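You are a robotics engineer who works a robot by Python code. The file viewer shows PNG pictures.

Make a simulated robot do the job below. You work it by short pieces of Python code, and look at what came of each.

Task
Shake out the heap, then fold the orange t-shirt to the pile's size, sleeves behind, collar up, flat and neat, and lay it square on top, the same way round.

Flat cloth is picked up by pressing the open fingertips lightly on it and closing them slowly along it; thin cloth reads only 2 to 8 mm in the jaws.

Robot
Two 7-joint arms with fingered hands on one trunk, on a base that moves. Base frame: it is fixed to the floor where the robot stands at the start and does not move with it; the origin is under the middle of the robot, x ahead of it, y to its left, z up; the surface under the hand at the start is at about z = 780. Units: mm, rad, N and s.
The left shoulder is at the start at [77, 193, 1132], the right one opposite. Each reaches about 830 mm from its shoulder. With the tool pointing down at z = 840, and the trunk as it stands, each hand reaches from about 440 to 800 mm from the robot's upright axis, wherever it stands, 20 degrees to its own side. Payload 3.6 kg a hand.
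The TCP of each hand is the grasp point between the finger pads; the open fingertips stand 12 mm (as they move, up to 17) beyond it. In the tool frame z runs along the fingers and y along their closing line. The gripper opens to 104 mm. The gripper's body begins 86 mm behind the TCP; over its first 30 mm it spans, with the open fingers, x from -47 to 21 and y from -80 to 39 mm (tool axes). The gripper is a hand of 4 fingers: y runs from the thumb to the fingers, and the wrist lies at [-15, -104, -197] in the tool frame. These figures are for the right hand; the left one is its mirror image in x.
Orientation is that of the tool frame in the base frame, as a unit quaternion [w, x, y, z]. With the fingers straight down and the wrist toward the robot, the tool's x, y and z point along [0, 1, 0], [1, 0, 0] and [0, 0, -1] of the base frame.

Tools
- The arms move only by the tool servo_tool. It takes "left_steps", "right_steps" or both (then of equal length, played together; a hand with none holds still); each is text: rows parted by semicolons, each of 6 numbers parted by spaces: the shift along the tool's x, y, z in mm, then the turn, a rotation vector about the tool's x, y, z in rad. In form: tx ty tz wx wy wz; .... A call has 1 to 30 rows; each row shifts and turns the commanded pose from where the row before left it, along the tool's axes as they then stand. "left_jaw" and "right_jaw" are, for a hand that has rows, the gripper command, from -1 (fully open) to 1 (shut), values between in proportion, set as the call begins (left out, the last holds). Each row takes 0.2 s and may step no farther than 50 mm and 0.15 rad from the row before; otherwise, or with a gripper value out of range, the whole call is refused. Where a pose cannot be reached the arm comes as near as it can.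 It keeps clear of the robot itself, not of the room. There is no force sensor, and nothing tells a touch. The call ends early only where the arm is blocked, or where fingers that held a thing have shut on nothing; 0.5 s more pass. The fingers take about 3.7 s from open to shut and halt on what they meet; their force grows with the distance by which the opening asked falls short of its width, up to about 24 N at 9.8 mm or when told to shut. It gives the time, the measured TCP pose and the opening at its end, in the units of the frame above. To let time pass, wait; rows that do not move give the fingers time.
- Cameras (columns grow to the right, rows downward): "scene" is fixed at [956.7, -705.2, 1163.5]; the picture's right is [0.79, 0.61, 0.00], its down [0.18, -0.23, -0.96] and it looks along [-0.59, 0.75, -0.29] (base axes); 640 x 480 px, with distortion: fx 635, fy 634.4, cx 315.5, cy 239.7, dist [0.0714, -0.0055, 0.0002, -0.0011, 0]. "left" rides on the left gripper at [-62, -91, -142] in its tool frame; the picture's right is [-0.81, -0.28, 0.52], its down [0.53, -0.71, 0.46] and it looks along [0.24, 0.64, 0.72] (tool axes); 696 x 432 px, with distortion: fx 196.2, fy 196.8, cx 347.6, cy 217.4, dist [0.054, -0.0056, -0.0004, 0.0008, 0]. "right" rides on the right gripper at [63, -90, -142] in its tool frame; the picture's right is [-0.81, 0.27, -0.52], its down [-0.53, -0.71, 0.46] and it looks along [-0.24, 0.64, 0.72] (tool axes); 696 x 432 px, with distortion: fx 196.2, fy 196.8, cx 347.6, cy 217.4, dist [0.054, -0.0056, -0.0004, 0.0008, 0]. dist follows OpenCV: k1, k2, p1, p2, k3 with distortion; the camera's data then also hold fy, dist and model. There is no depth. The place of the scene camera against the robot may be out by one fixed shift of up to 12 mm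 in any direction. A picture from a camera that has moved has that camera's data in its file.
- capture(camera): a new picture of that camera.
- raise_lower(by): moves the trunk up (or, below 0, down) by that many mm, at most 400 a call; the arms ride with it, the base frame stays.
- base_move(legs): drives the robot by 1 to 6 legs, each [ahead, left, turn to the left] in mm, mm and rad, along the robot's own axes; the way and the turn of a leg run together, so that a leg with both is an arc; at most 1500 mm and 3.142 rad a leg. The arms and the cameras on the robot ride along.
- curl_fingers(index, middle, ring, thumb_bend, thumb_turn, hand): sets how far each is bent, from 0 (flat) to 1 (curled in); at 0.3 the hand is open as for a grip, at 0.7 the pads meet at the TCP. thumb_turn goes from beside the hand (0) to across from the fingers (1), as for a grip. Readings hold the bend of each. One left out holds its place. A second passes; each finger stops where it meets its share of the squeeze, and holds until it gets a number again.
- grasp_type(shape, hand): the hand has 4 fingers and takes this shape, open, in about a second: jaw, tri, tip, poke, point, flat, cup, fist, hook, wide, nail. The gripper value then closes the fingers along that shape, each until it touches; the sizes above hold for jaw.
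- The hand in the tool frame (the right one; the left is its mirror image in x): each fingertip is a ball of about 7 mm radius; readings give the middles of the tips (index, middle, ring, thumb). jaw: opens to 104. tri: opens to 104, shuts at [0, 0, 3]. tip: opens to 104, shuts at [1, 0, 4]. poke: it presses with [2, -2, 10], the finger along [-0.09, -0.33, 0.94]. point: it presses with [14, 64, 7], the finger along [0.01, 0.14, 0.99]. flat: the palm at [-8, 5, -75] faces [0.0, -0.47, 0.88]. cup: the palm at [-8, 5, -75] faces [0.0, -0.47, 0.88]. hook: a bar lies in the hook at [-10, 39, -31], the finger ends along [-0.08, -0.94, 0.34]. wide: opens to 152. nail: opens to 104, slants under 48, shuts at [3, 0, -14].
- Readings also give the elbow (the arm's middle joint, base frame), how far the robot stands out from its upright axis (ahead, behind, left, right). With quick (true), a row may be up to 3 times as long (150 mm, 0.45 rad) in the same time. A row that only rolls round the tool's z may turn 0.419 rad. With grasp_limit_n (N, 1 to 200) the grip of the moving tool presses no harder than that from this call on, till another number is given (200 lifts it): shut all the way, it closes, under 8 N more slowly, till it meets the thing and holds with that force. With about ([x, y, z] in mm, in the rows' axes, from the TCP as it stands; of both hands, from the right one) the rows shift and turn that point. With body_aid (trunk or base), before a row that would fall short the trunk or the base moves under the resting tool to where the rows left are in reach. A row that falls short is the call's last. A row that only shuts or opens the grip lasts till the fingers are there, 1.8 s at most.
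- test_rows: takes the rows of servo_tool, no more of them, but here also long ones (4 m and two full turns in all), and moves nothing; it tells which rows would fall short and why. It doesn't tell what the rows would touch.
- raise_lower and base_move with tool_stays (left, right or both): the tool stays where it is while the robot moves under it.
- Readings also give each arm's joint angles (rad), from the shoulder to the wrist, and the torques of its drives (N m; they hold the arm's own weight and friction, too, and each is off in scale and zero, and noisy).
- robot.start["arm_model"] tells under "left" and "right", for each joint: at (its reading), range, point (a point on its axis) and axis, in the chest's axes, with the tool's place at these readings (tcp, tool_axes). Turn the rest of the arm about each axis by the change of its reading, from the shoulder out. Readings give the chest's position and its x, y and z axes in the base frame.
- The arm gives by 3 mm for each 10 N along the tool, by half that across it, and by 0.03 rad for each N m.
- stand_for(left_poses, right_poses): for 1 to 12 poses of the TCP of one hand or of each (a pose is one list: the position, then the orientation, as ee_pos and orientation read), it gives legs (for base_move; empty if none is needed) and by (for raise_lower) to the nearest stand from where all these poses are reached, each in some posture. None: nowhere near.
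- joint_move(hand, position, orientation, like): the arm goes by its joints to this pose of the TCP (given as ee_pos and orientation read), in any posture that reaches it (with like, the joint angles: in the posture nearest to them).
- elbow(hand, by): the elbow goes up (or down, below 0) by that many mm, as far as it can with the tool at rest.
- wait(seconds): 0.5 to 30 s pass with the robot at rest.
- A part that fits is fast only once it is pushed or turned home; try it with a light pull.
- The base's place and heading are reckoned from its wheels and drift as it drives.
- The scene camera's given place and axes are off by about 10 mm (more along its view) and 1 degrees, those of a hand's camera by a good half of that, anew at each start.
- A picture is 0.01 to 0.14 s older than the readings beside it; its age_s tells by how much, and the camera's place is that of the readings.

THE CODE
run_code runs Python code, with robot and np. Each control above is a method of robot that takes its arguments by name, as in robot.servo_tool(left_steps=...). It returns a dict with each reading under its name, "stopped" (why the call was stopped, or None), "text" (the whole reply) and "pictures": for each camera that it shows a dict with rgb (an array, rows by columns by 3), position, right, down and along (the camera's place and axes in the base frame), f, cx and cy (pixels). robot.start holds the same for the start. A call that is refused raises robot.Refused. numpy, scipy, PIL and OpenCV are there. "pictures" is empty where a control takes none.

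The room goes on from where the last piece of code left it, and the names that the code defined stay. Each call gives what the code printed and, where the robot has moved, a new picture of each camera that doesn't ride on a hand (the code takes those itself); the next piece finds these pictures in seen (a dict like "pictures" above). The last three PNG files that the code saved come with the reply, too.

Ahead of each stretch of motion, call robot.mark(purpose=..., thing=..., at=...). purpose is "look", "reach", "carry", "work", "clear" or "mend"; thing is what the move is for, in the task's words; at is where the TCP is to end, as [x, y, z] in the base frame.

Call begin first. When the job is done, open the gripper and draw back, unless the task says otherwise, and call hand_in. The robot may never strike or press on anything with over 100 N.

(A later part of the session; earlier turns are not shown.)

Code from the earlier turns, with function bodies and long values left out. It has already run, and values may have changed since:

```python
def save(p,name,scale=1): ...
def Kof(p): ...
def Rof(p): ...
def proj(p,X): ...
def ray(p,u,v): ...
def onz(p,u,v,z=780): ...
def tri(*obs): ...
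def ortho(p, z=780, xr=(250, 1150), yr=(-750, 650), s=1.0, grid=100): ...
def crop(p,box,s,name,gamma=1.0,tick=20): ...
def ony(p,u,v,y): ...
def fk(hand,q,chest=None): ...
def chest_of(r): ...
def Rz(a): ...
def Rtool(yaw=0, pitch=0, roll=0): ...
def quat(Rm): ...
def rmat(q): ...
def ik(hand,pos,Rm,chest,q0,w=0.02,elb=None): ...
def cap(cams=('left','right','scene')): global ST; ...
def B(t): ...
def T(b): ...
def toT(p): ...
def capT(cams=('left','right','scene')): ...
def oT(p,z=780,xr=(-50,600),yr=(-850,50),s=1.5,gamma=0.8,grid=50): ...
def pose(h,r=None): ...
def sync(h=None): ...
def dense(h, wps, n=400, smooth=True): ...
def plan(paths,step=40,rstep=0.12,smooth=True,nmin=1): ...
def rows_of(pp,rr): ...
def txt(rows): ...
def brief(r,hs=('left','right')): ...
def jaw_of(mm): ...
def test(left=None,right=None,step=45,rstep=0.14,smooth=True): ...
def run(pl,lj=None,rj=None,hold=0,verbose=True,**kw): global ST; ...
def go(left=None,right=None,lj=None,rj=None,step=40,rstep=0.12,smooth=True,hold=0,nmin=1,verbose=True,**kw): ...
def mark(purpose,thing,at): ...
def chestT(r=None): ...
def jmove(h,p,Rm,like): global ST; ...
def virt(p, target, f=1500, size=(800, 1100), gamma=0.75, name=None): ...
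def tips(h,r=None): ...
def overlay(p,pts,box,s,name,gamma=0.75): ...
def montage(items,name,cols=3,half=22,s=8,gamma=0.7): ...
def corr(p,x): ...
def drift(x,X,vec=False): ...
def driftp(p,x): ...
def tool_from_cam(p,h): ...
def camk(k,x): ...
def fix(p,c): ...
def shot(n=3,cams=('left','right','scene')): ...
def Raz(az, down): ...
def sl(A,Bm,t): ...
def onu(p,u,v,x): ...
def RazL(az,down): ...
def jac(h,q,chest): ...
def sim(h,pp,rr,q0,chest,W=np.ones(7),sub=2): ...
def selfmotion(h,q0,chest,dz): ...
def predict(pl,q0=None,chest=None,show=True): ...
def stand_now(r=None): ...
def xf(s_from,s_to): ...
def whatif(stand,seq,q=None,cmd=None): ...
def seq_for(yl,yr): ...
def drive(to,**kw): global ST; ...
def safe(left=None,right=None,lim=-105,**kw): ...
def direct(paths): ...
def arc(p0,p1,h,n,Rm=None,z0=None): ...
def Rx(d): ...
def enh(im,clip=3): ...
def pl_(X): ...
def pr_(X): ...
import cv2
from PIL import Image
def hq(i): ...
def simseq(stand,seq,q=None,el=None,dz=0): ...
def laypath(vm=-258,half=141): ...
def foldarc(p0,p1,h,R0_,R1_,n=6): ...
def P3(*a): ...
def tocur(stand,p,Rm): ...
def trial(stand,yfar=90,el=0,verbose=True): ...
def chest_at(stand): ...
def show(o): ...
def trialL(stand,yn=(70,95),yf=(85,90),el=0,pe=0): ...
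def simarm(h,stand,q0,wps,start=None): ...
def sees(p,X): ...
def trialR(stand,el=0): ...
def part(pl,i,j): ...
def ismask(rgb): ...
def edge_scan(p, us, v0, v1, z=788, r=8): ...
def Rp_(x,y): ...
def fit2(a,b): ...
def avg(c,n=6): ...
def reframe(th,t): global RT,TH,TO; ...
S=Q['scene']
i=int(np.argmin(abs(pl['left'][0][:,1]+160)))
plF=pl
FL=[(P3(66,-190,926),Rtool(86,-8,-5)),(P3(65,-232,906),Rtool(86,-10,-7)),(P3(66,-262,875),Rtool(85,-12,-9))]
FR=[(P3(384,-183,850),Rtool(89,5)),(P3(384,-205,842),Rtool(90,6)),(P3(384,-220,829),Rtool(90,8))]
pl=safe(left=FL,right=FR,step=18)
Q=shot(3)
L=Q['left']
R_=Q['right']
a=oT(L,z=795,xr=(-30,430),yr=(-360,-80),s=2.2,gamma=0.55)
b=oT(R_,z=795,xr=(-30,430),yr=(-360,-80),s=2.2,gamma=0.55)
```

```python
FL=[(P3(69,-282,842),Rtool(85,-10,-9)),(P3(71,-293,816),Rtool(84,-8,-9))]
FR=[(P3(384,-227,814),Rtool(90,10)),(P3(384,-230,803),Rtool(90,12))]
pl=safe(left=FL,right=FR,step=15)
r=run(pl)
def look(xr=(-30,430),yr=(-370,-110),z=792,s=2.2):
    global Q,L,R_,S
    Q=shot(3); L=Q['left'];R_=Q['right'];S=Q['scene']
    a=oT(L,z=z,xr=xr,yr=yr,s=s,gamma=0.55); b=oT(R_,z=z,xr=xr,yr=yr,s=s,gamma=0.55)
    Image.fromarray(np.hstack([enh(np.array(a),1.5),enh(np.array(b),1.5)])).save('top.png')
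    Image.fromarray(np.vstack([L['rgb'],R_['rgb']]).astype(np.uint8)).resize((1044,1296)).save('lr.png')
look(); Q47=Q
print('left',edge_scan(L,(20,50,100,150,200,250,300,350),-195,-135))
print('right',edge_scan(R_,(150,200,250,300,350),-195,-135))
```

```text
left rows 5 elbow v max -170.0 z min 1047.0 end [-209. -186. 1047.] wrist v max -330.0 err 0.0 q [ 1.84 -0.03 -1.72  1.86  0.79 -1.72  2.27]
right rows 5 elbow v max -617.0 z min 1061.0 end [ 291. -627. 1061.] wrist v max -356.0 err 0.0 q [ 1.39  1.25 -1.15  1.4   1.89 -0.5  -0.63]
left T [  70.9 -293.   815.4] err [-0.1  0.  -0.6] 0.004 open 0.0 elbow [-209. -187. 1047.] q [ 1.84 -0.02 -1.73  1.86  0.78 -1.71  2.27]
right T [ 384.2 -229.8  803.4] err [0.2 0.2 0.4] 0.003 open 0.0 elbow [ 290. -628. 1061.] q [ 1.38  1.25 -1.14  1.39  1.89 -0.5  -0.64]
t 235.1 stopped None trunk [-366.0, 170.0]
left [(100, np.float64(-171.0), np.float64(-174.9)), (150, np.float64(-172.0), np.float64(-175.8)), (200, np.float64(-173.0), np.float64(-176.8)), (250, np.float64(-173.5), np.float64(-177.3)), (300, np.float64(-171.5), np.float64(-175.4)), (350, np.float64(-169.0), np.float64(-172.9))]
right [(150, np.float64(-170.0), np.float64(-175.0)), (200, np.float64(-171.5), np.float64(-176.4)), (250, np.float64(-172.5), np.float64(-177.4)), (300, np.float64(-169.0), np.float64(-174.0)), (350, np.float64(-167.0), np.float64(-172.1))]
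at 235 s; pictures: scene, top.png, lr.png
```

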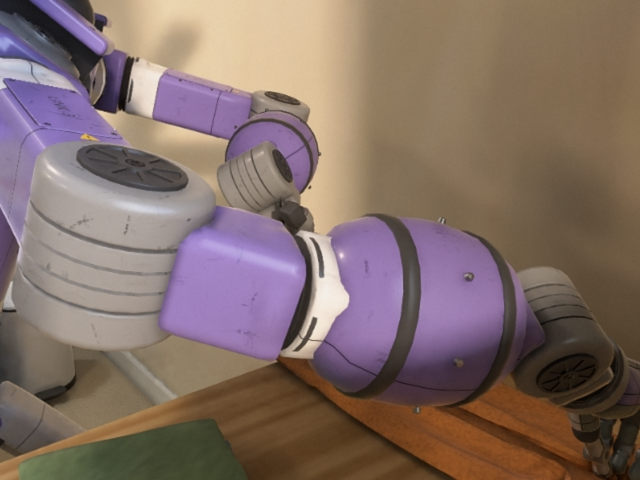

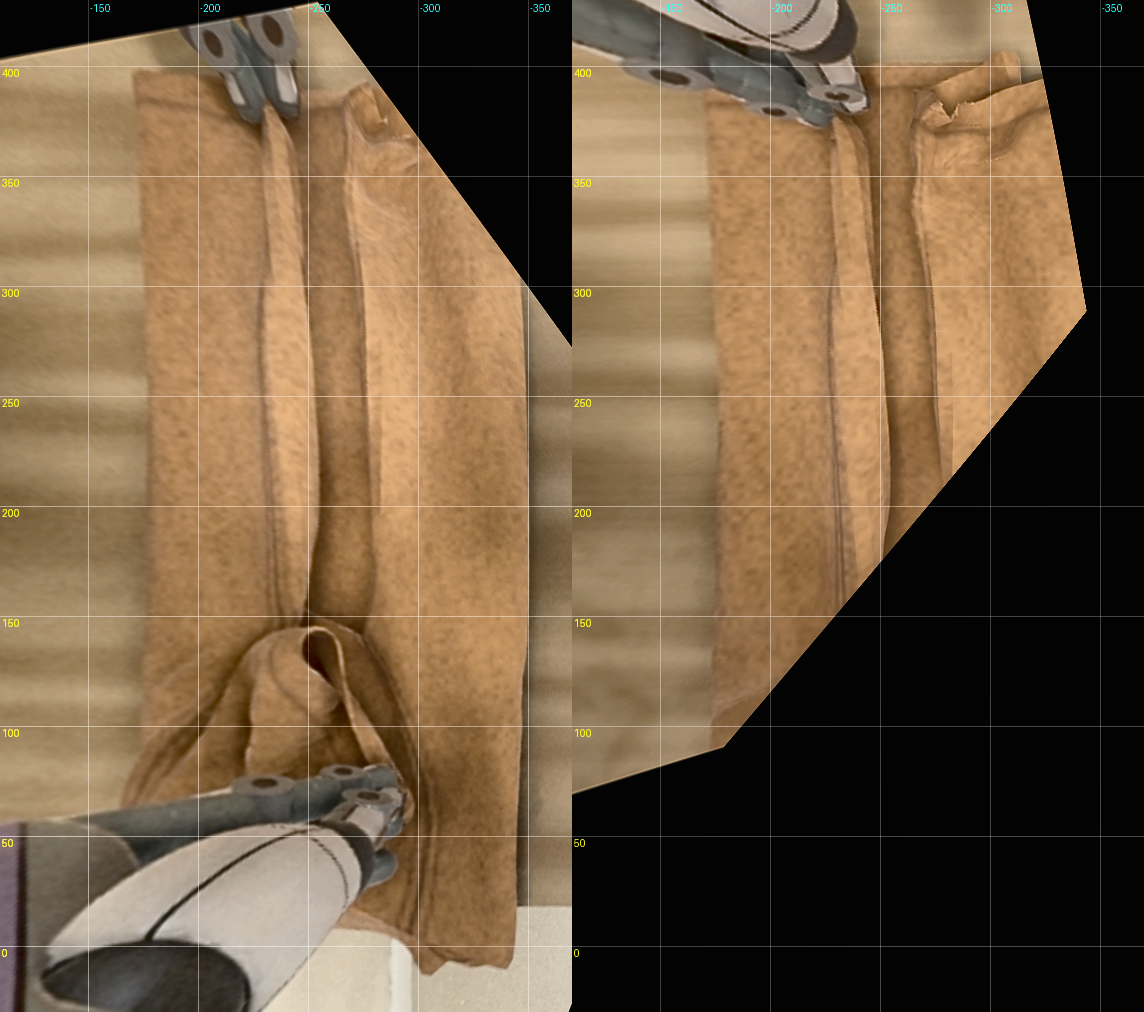

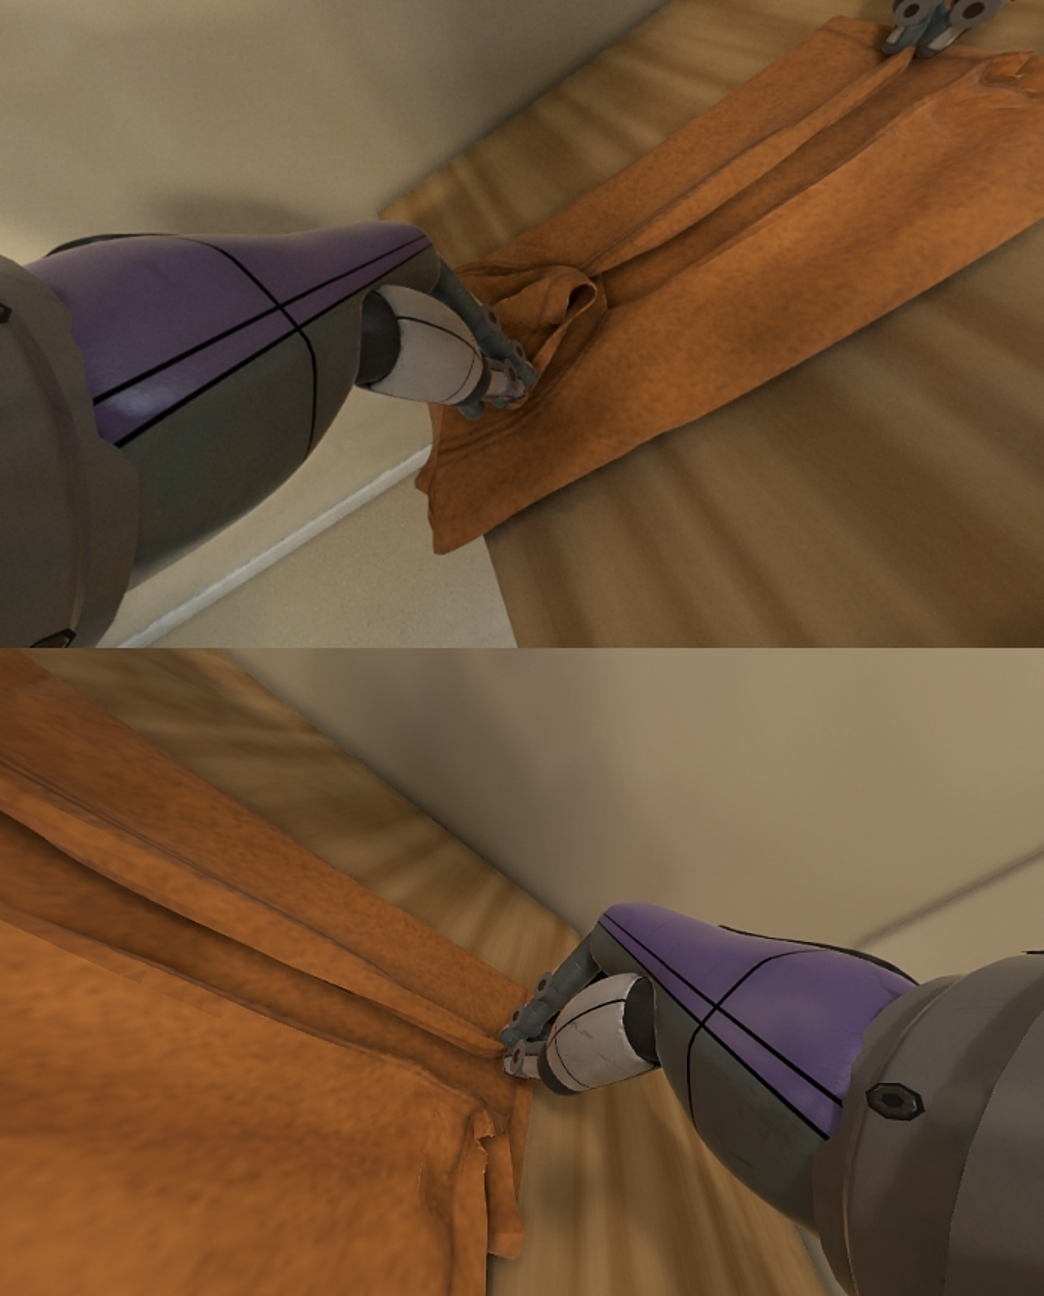

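```python
crop(L,(280,150,440,300),8,'cl.png',gamma=0.5)
print(L['position'])
a=oT(L,z=805,xr=(0,180),yr=(-330,-140),s=5,gamma=0.5,grid=10); Image.fromarray(enh(np.array(a),2.5)).save('top.png')
```

```text
[  99.76560753 -360.94271297  961.04504659]
Traceback (most recent call last):
  File "code139", line 3, in <module>
    a=oT(L,z=805,xr=(0,180),yr=(-330,-140),s=5,gamma=0.5,grid=10); Image.fromarray(enh(np.array(a),2.5)).save('top.png')
                                                                   ~~~~~~~~~~~~~~~^^^^^^^^^^^^^^^^^^^^^^
TypeError: a bytes-like object is required, not 'Image'
at 235 s; pictures: cl.png
```

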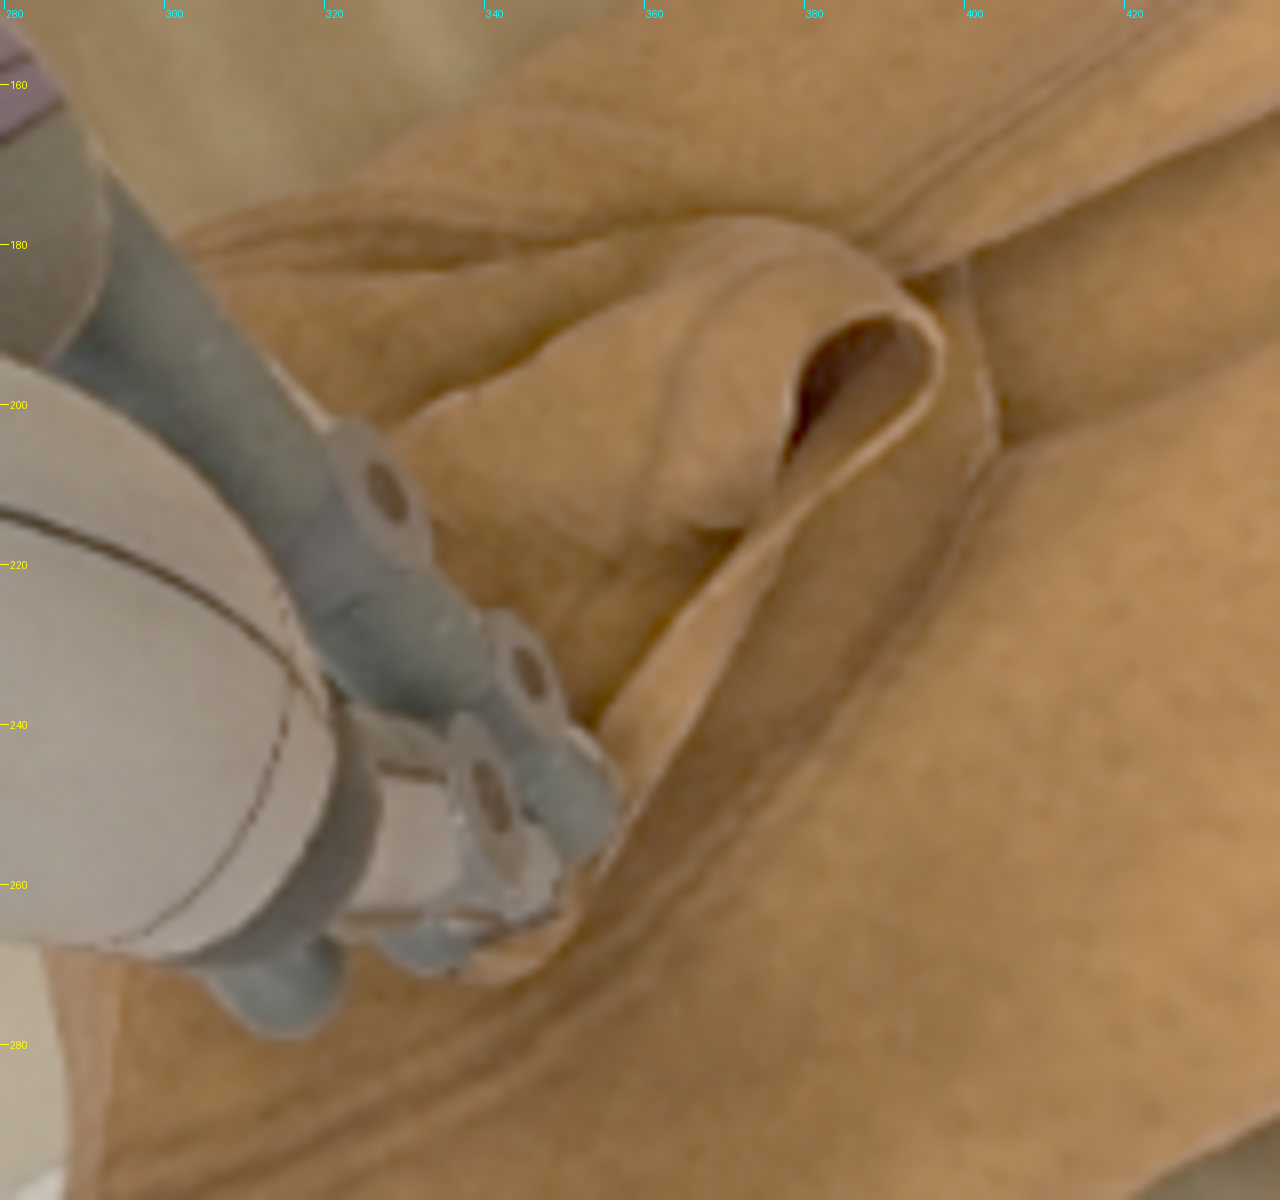

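```python
r=go(right=[(P3(384,-223,803),None)],step=4,verbose=False)
mark('clear','left flap of the orange t-shirt',np.array([330,-240,900.]))
r=go(right=[(P3(384,-234,806),None)],rj=22,step=3,verbose=False)
pl=safe(right=[(P3(384,-244,813),None),(P3(378,-246,845),Rtool(95,10)),(P3(310,-225,915),Rtool(118,8))],step=26)
r=run(pl)
look(); Q48=Q
print('left',edge_scan(L,(100,150,200,250,300,350),-195,-135))
print('right',edge_scan(R_,(20,40,60,100,150,200,250,300,350),-195,-125))
```

```text
right rows 6 elbow v max -609.0 z min 1074.0 end [ 296. -609. 1086.] wrist v max -334.0 err 0.0 q [ 1.61  1.23 -1.03  1.49  1.96 -1.04 -0.84]
right T [ 309.7 -224.6  915.6] err [-0.3  0.4  0.6] 0.005 open 22.1 elbow [ 296. -608. 1087.] q [ 1.63  1.23 -1.06  1.48  1.96 -1.04 -0.84]
t 239.1 stopped None trunk [-366.0, 170.0]
left [(100, np.float64(-172.5), np.float64(-176.3)), (150, np.float64(-172.5), np.float64(-176.3)), (200, np.float64(-174.0), np.float64(-177.8)), (250, np.float64(-173.5), np.float64(-177.3)), (300, np.float64(-171.5), np.float64(-175.4)), (350, np.float64(-168.5), np.float64(-172.5))]
right [(20, np.float64(-159.0), np.float64(-160.9)), (40, np.float64(-163.0), np.float64(-164.8)), (60, np.float64(-167.5), np.float64(-169.2)), (100, np.float64(-174.0), np.float64(-175.6)), (150, np.float64(-176.5), np.float64(-178.1)), (200, np.float64(-175.0), np.float64(-176.6)), (250, np.float64(-173.0), np.float64(-174.6)), (300, np.float64(-171.5), np.float64(-173.2)), (350, np.float64(-169.0), np.float64(-170.7))]
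at 239 s; pictures: scene, top.png, lr.png
```

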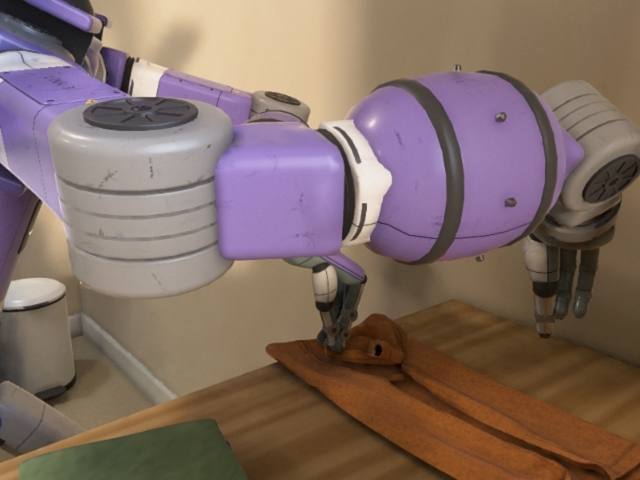

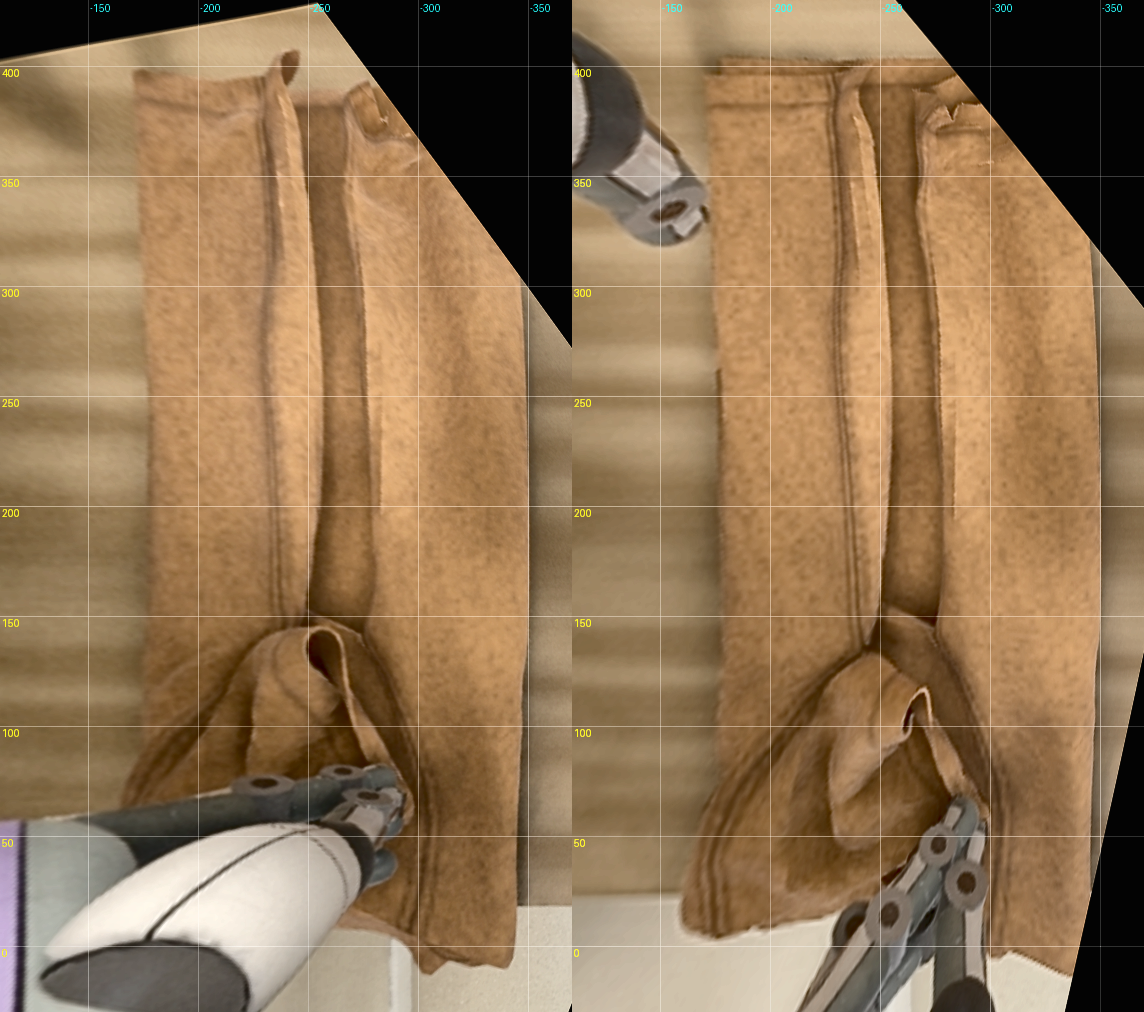

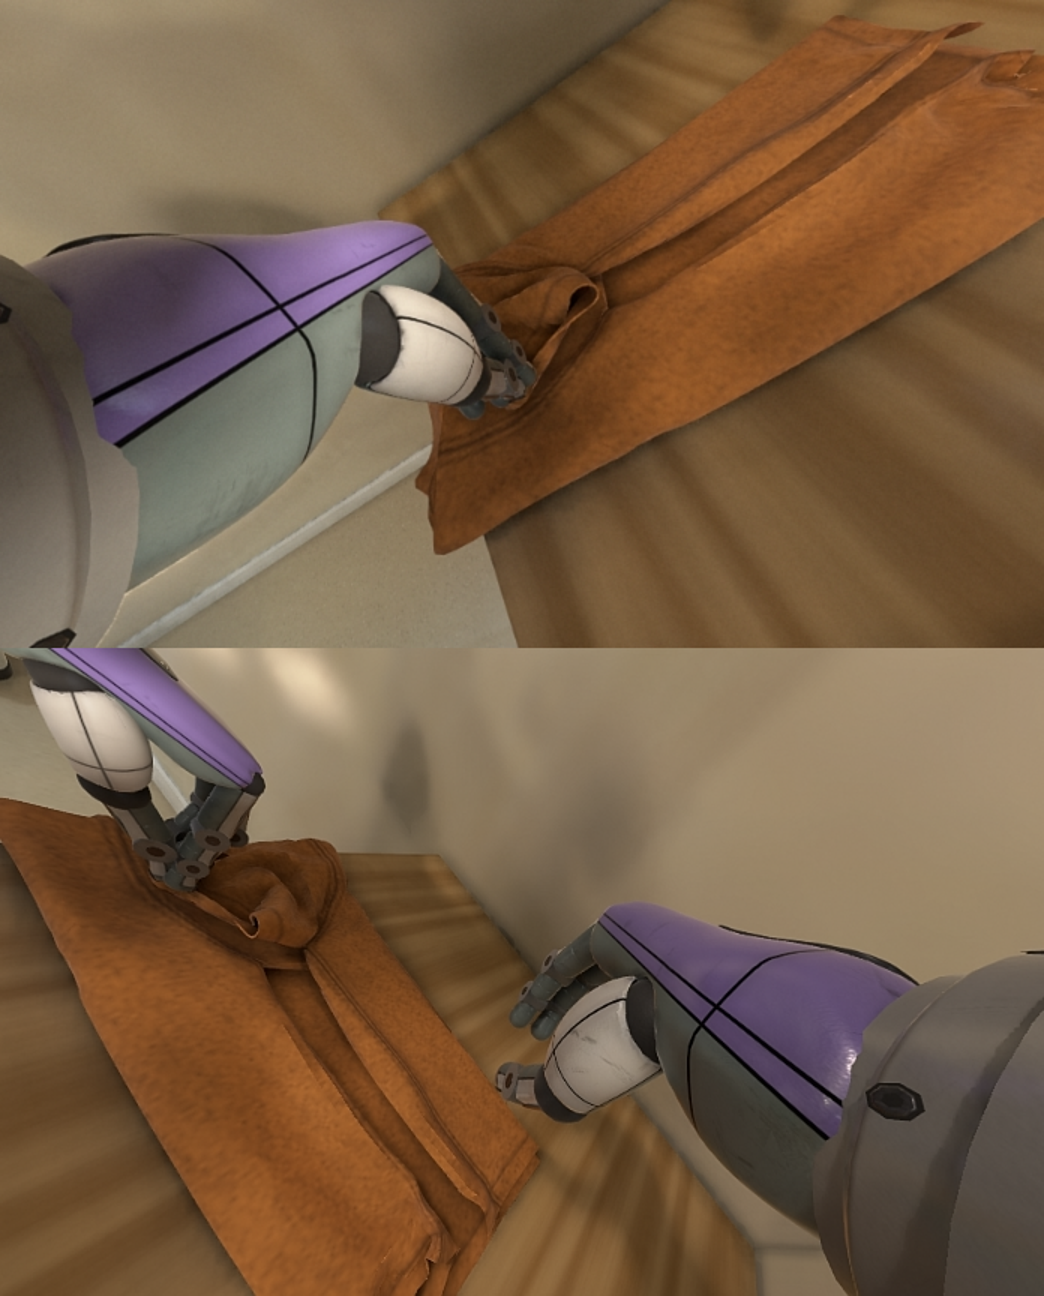

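```python
crop(S,(300,300,440,400),9,'s.png',gamma=0.5)
crop(R_,(80,110,250,230),8,'cr.png',gamma=0.5)
print(tri((L,391,192),(R_,168,189),(S,378,350)))
```

```text
(array([ 133. , -276.1,  825.6]), [1.8, 3.8, 2.4])
at 239 s; pictures: s.png, cr.png
```

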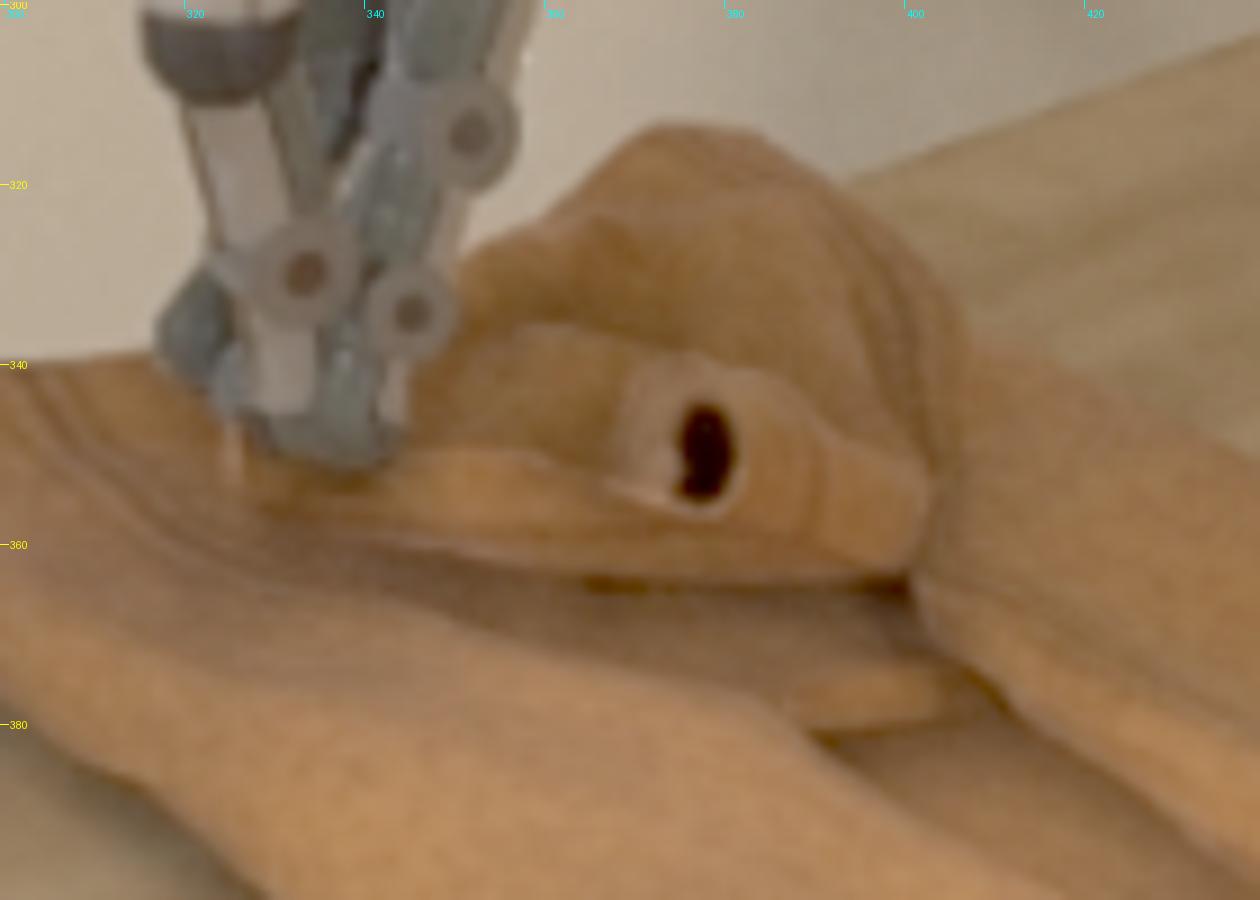

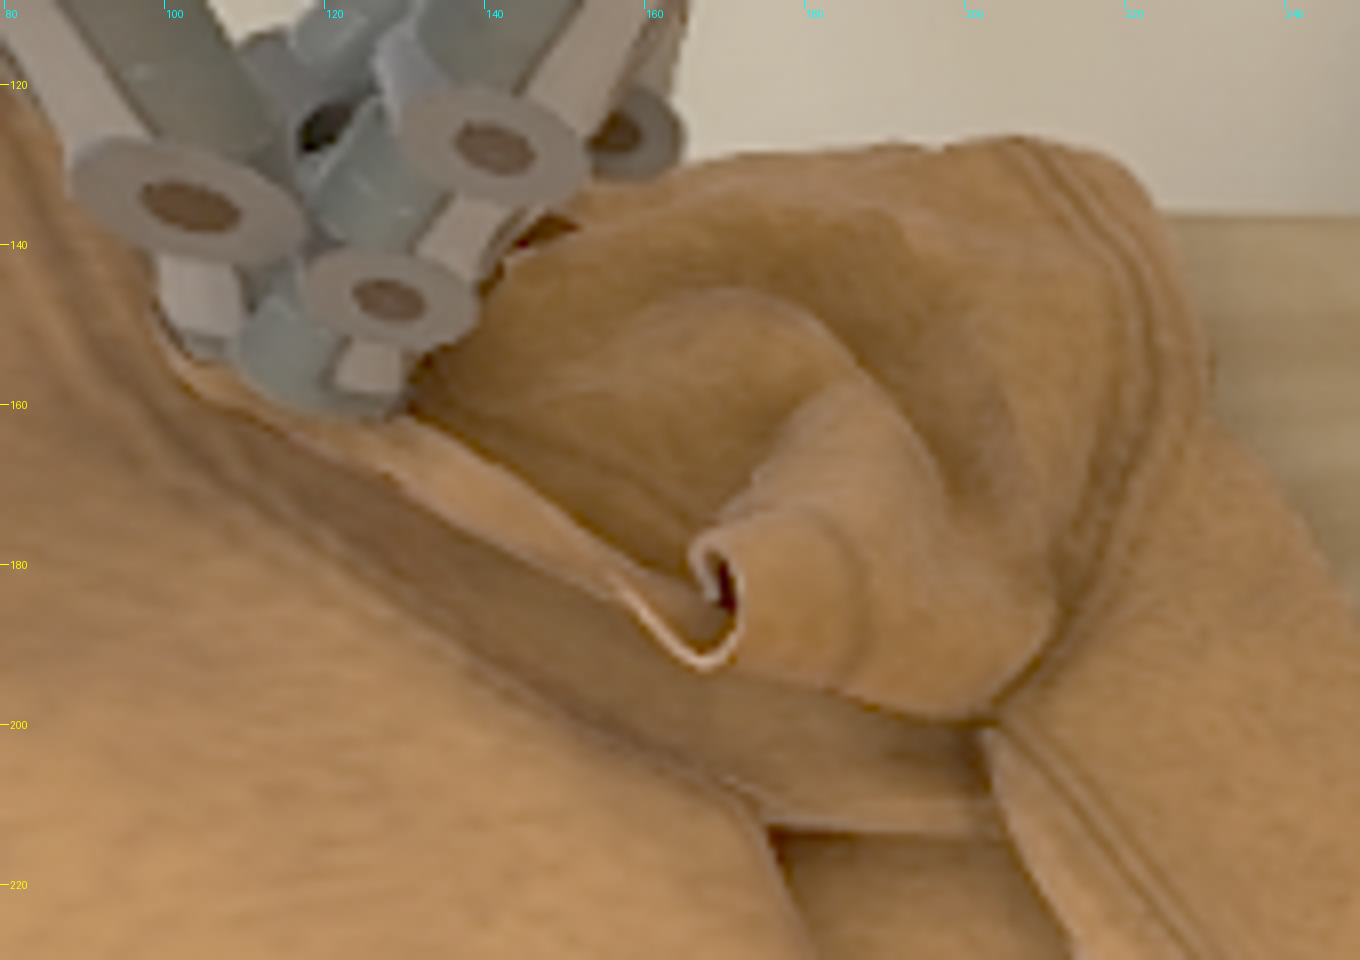

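```python
print(tri((R_,208,127),(S,377,313)), tri((R_,171,146),(S,360,336)), tri((R_,203,200),(S,401,364),(L,390,183)))
mark('clear','left sleeve of the orange t-shirt',np.array([80,-300,880.]))
pl=safe(left=[(P3(73,-304,812),None)],step=3)
r=run(pl,lj=22,verbose=False)
pl=safe(left=[(P3(78,-320,814),None),(P3(82,-326,835),Rtool(80,-8,-7)),(P3(88,-305,880),Rtool(60,-4,0))],step=20)
r=run(pl)
look(); Q49=Q
crop(S,(240,290,480,420),5,'s.png',gamma=0.5)
```

```text
(array([  44.5, -196.1,  823.7]), [1.7, 1.7]) (array([  66.8, -246. ,  812.5]), [0.8, 0.8]) (array([ 142.7, -248.9,  803.4]), [1.3, 1.4, 1.9])
left rows 4 elbow v max -188.0 z min 1043.0 end [-203. -192. 1043.] wrist v max -367.0 err 0.0 q [ 1.83 -0.05 -1.73  1.85  0.78 -1.73  2.29]
left rows 6 elbow v max -188.0 z min 1020.0 end [-191. -188. 1083.] wrist v max -376.0 err 0.0 q [ 1.95 -0.08 -1.61  1.87  0.85 -1.74  1.8 ]
left T [  87.9 -304.5  880.2] err [-0.1  0.5  0.2] 0.005 open 21.1 elbow [-191. -188. 1082.] q [ 1.94 -0.08 -1.61  1.87  0.85 -1.74  1.79]
t 242.0 stopped None trunk [-366.0, 170.0]
at 242 s; pictures: scene, top.png, lr.png, s.png
```

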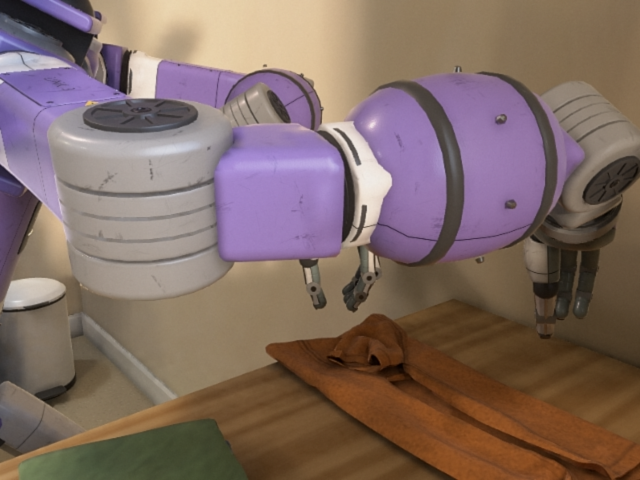

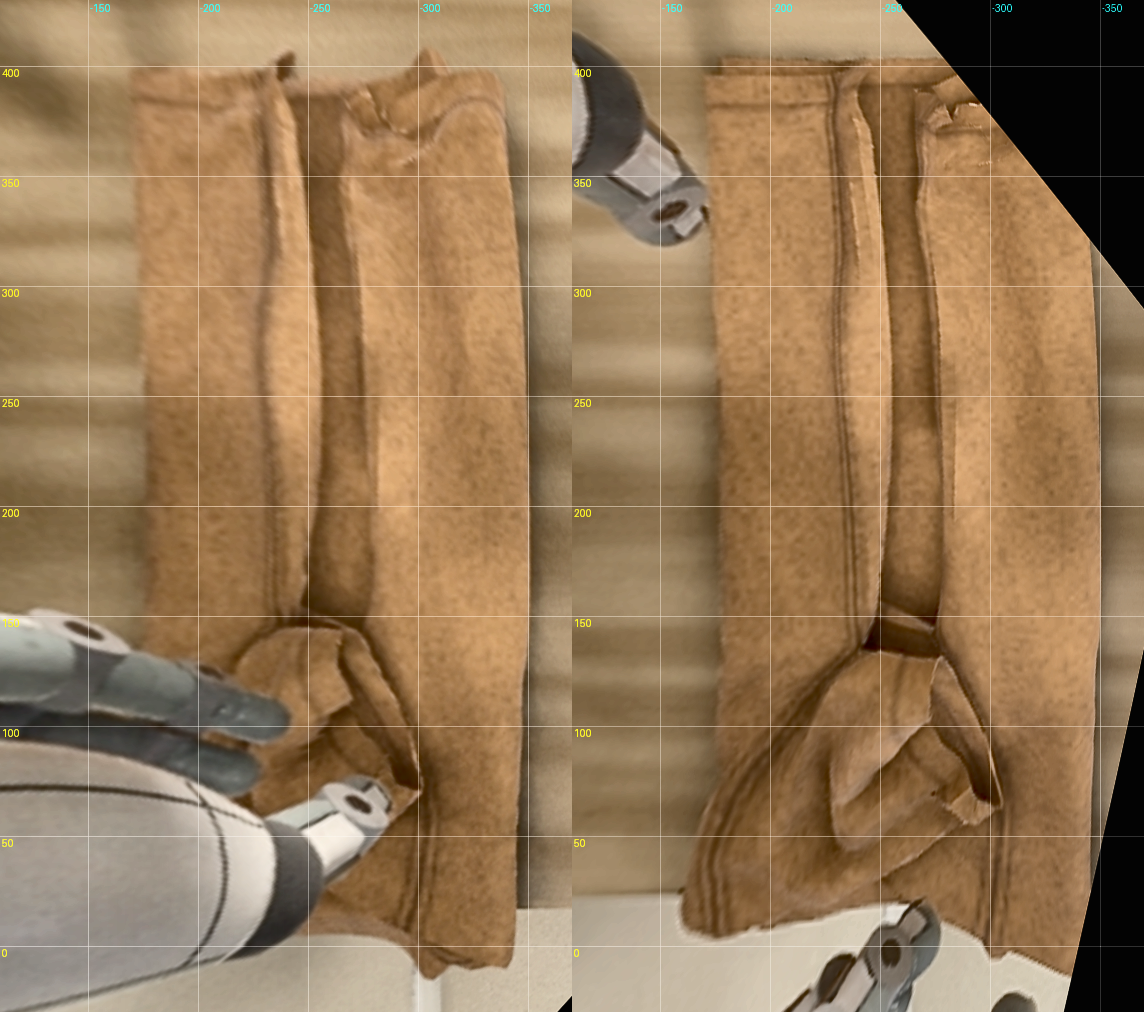

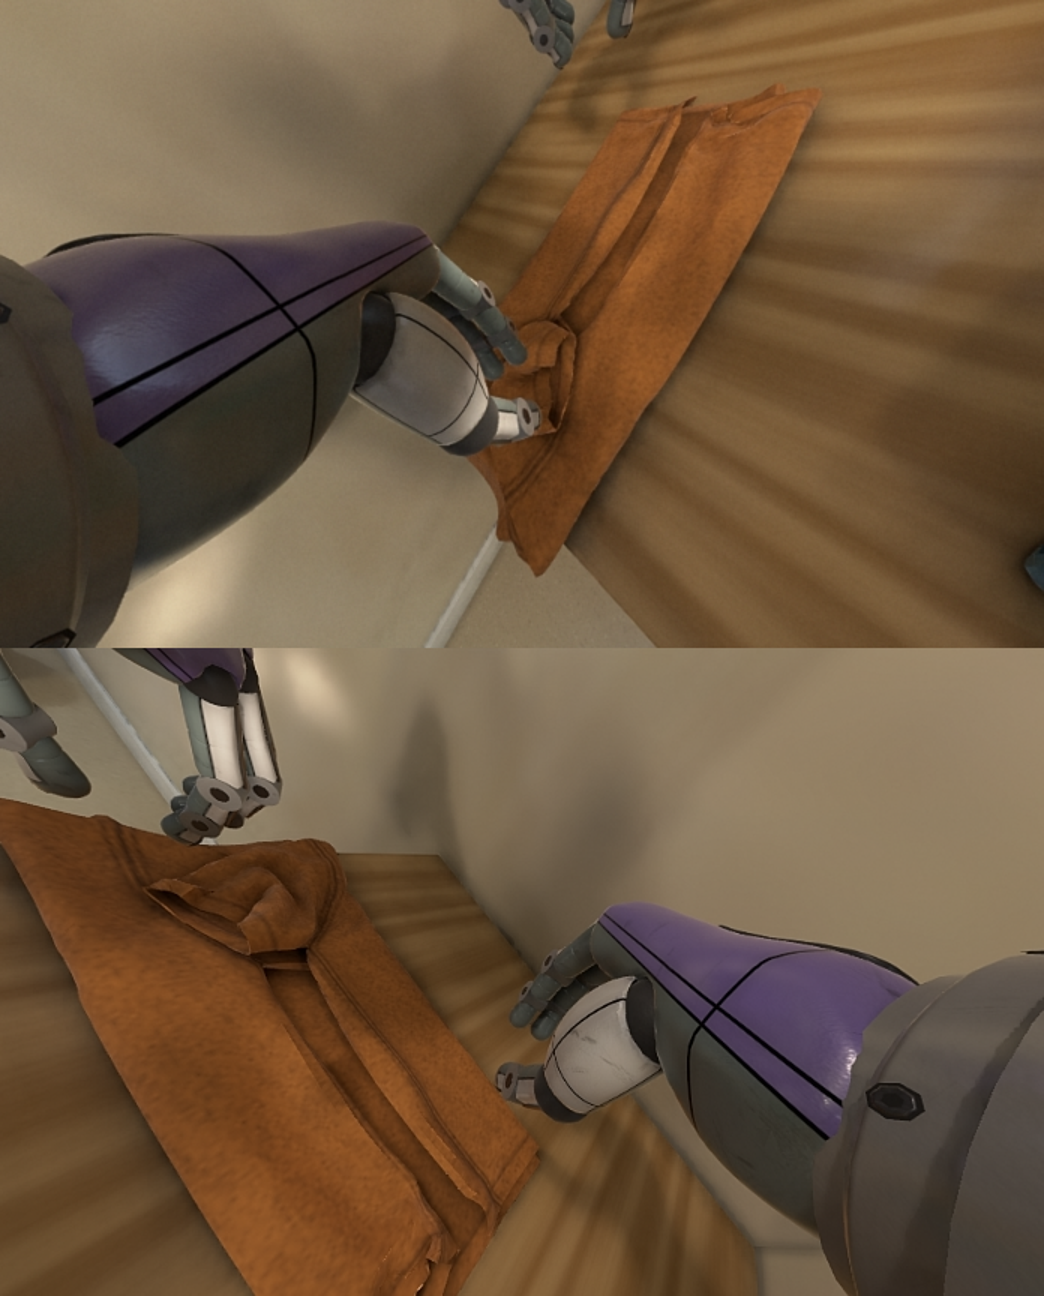

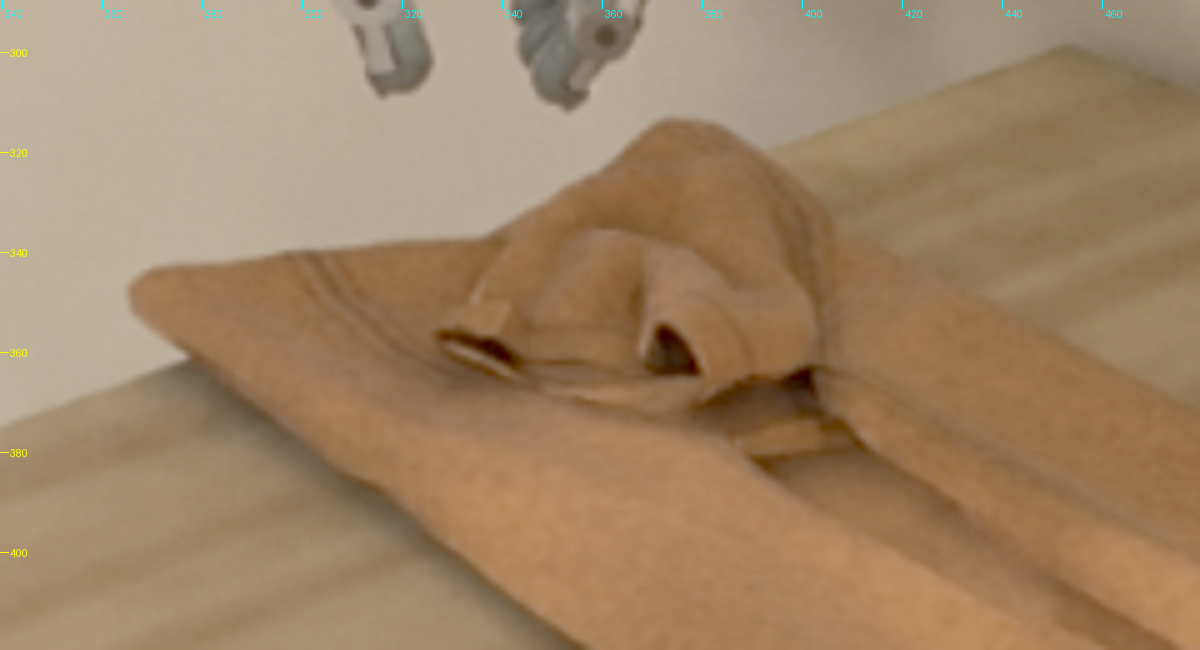

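```python
from scipy.ndimage import gaussian_filter, median_filter
def projN(p,X):
    d=X-p['position']; x=d@p['right']; y=d@p['down']; z=d@p['along']; z=np.where(z>1,z,np.nan); a=x/z;b=y/z
    k1,k2,p1,p2,k3=p['dist']; r2=a*a+b*b; f=1+k1*r2+k2*r2*r2+k3*r2**3
    aa=a*f+2*p1*a*b+p2*(r2+2*a*a); bb=b*f+p1*(r2+2*b*b)+2*p2*a*b
    bad=r2>5
    return np.where(bad,np.nan,p['f']*aa+p['cx']),p['fy']*bb+p['cy']
def hmap(pairs,ur,vr,zs,res=1.0,win=5):
    us=np.arange(ur[1],ur[0],-res); vs=np.arange(vr[1],vr[0],-res); U,Vv=np.meshgrid(us,vs,indexing='ij')
    cams=[]; 
    for pr in pairs:
        for p in pr:
            if not any(p is c for c in cams): cams.append(p)
    G=[np.log(c['rgb'].astype(np.float32)[...,:2].sum(-1)+10) for c in cams]
    sc=np.zeros((len(zs),)+U.shape,np.float32)
    for k,z in enumerate(zs):
        X=np.stack([U,Vv,np.full_like(U,z)],-1); I=[]
        for c,g in zip(cams,G):
            x,y=projN(c,X); x=np.nan_to_num(x,nan=-9).astype(np.float32); y=np.nan_to_num(y,nan=-9).astype(np.float32)
            im=cv2.remap(g,x,y,cv2.INTER_CUBIC,borderValue=0); im=gaussian_filter(im,1.0/res)-gaussian_filter(im,3.0/res)
            im=im/np.sqrt(gaussian_filter(im*im,4/res)+1e-5); I.append(im)
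        for a,b in pairs:
            ia=[i for i,c in enumerate(cams) if c is a][0]; ib=[i for i,c in enumerate(cams) if c is b][0]
            sc[k]+=np.clip(gaussian_filter(I[ia]*I[ib],win/res),0,None)
    sc/=len(pairs)
    return us,vs,median_filter(np.array(zs)[sc.argmax(0)],5),sc.max(0)
def showh(us,vs,H,C,name,lo=780,hi=830,s=4,thr=0.15):
    im=cv2.applyColorMap(np.clip((H-lo)/(hi-lo)*255,0,255).astype(np.uint8),cv2.COLORMAP_TURBO)[...,::-1].copy(); im[C<thr]=0
    im=cv2.resize(im,None,fx=s,fy=s,interpolation=cv2.INTER_NEAREST)
    for i,u in enumerate(us):
        for j,v in enumerate(vs):
            if round(u)%20==0 and round(v)%20==0 and C[i,j]>=thr: cv2.putText(im,'%d'%(H[i,j]-780),(j*s-8,i*s+4),cv2.FONT_HERSHEY_SIMPLEX,0.45,(255,255,255),1)
    for i,u in enumerate(us):
        if round(u)%20==0: cv2.putText(im,'%d'%u,(0,i*s+4),cv2.FONT_HERSHEY_SIMPLEX,0.4,(255,255,0),1)
    for j,v in enumerate(vs):
        if round(v)%20==0: cv2.putText(im,'%d'%v,(j*s-16,12),cv2.FONT_HERSHEY_SIMPLEX,0.4,(0,255,255),1)
    Image.fromarray(im).save(name)
hm=hmap([(Q49['left'],Q49['right']),(Q48['left'],Q49['right']),(Q48['left'],Q49['left']),(Q49['scene'],Q49['right'])],(-30,240),(-370,-140),np.arange(778,834,1.0))
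showh(*hm,'hm.png')
```

```text
at 242 s; pictures: hm.png
```

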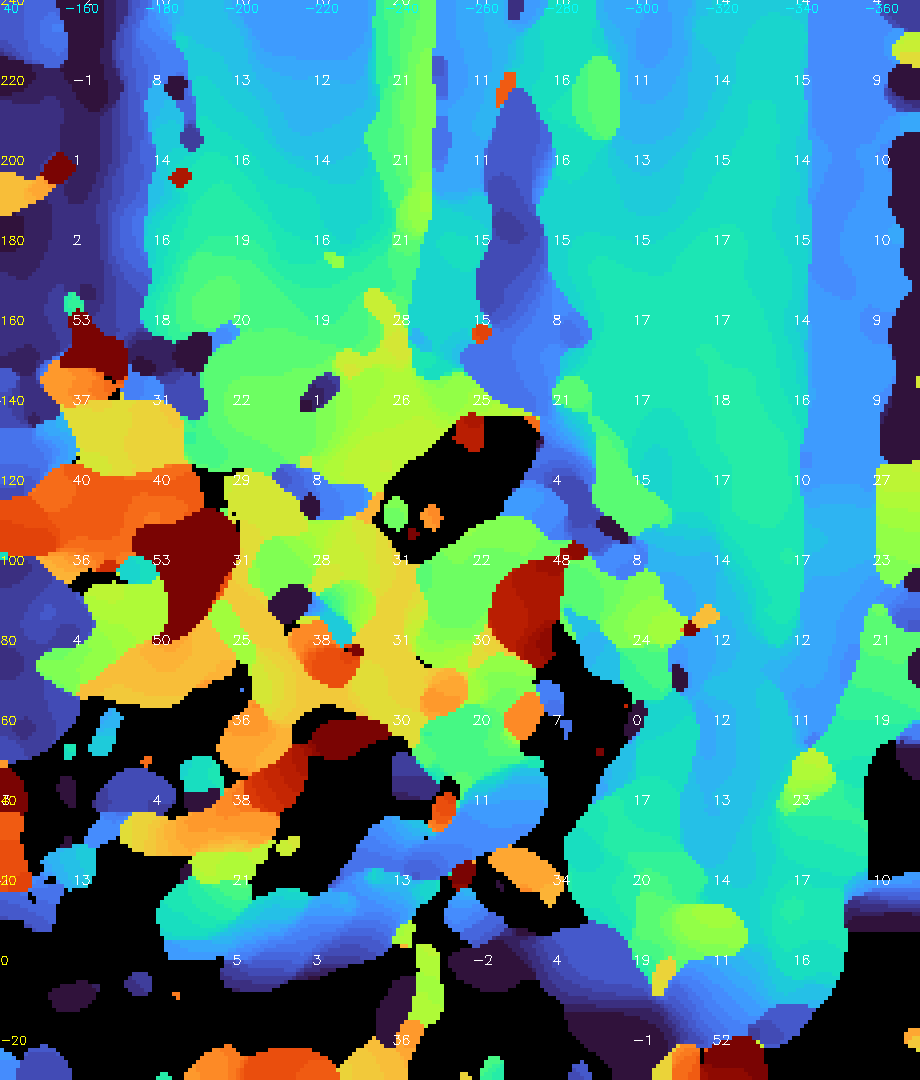

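```python
mark('work','smooth the left shoulder of the orange t-shirt',np.array([40,-205,850.]))
pl=safe(left=[(P3(60,-250,880),Rtool(35,10)),(P3(35,-195,862),Rtool(10,22))],step=30)
r=run(pl)
look(); Q50=Q
V=virt(L,P3(40,-230,800),f=1100,size=(1300,800),gamma=0.5,name='vl.png')
print(L['position'])
```

```text
left rows 9 elbow v max -134.0 z min 1085.0 end [-403. -136. 1089.] wrist v max -210.0 err 0.0 q [ 1.98  0.63 -1.87  2.09  0.32 -0.57  1.19]
left T [  34.5 -194.8  861.8] err [-0.5  0.2 -0.2] 0.005 open 21.1 elbow [-403. -136. 1088.] q [ 1.97  0.63 -1.87  2.1   0.3  -0.58  1.19]
t 244.1 stopped None trunk [-366.0, 170.0]
[ -78.80992683 -274.11285633  948.6761772 ]
at 244 s; pictures: scene, top.png, lr.png, vl.png
```

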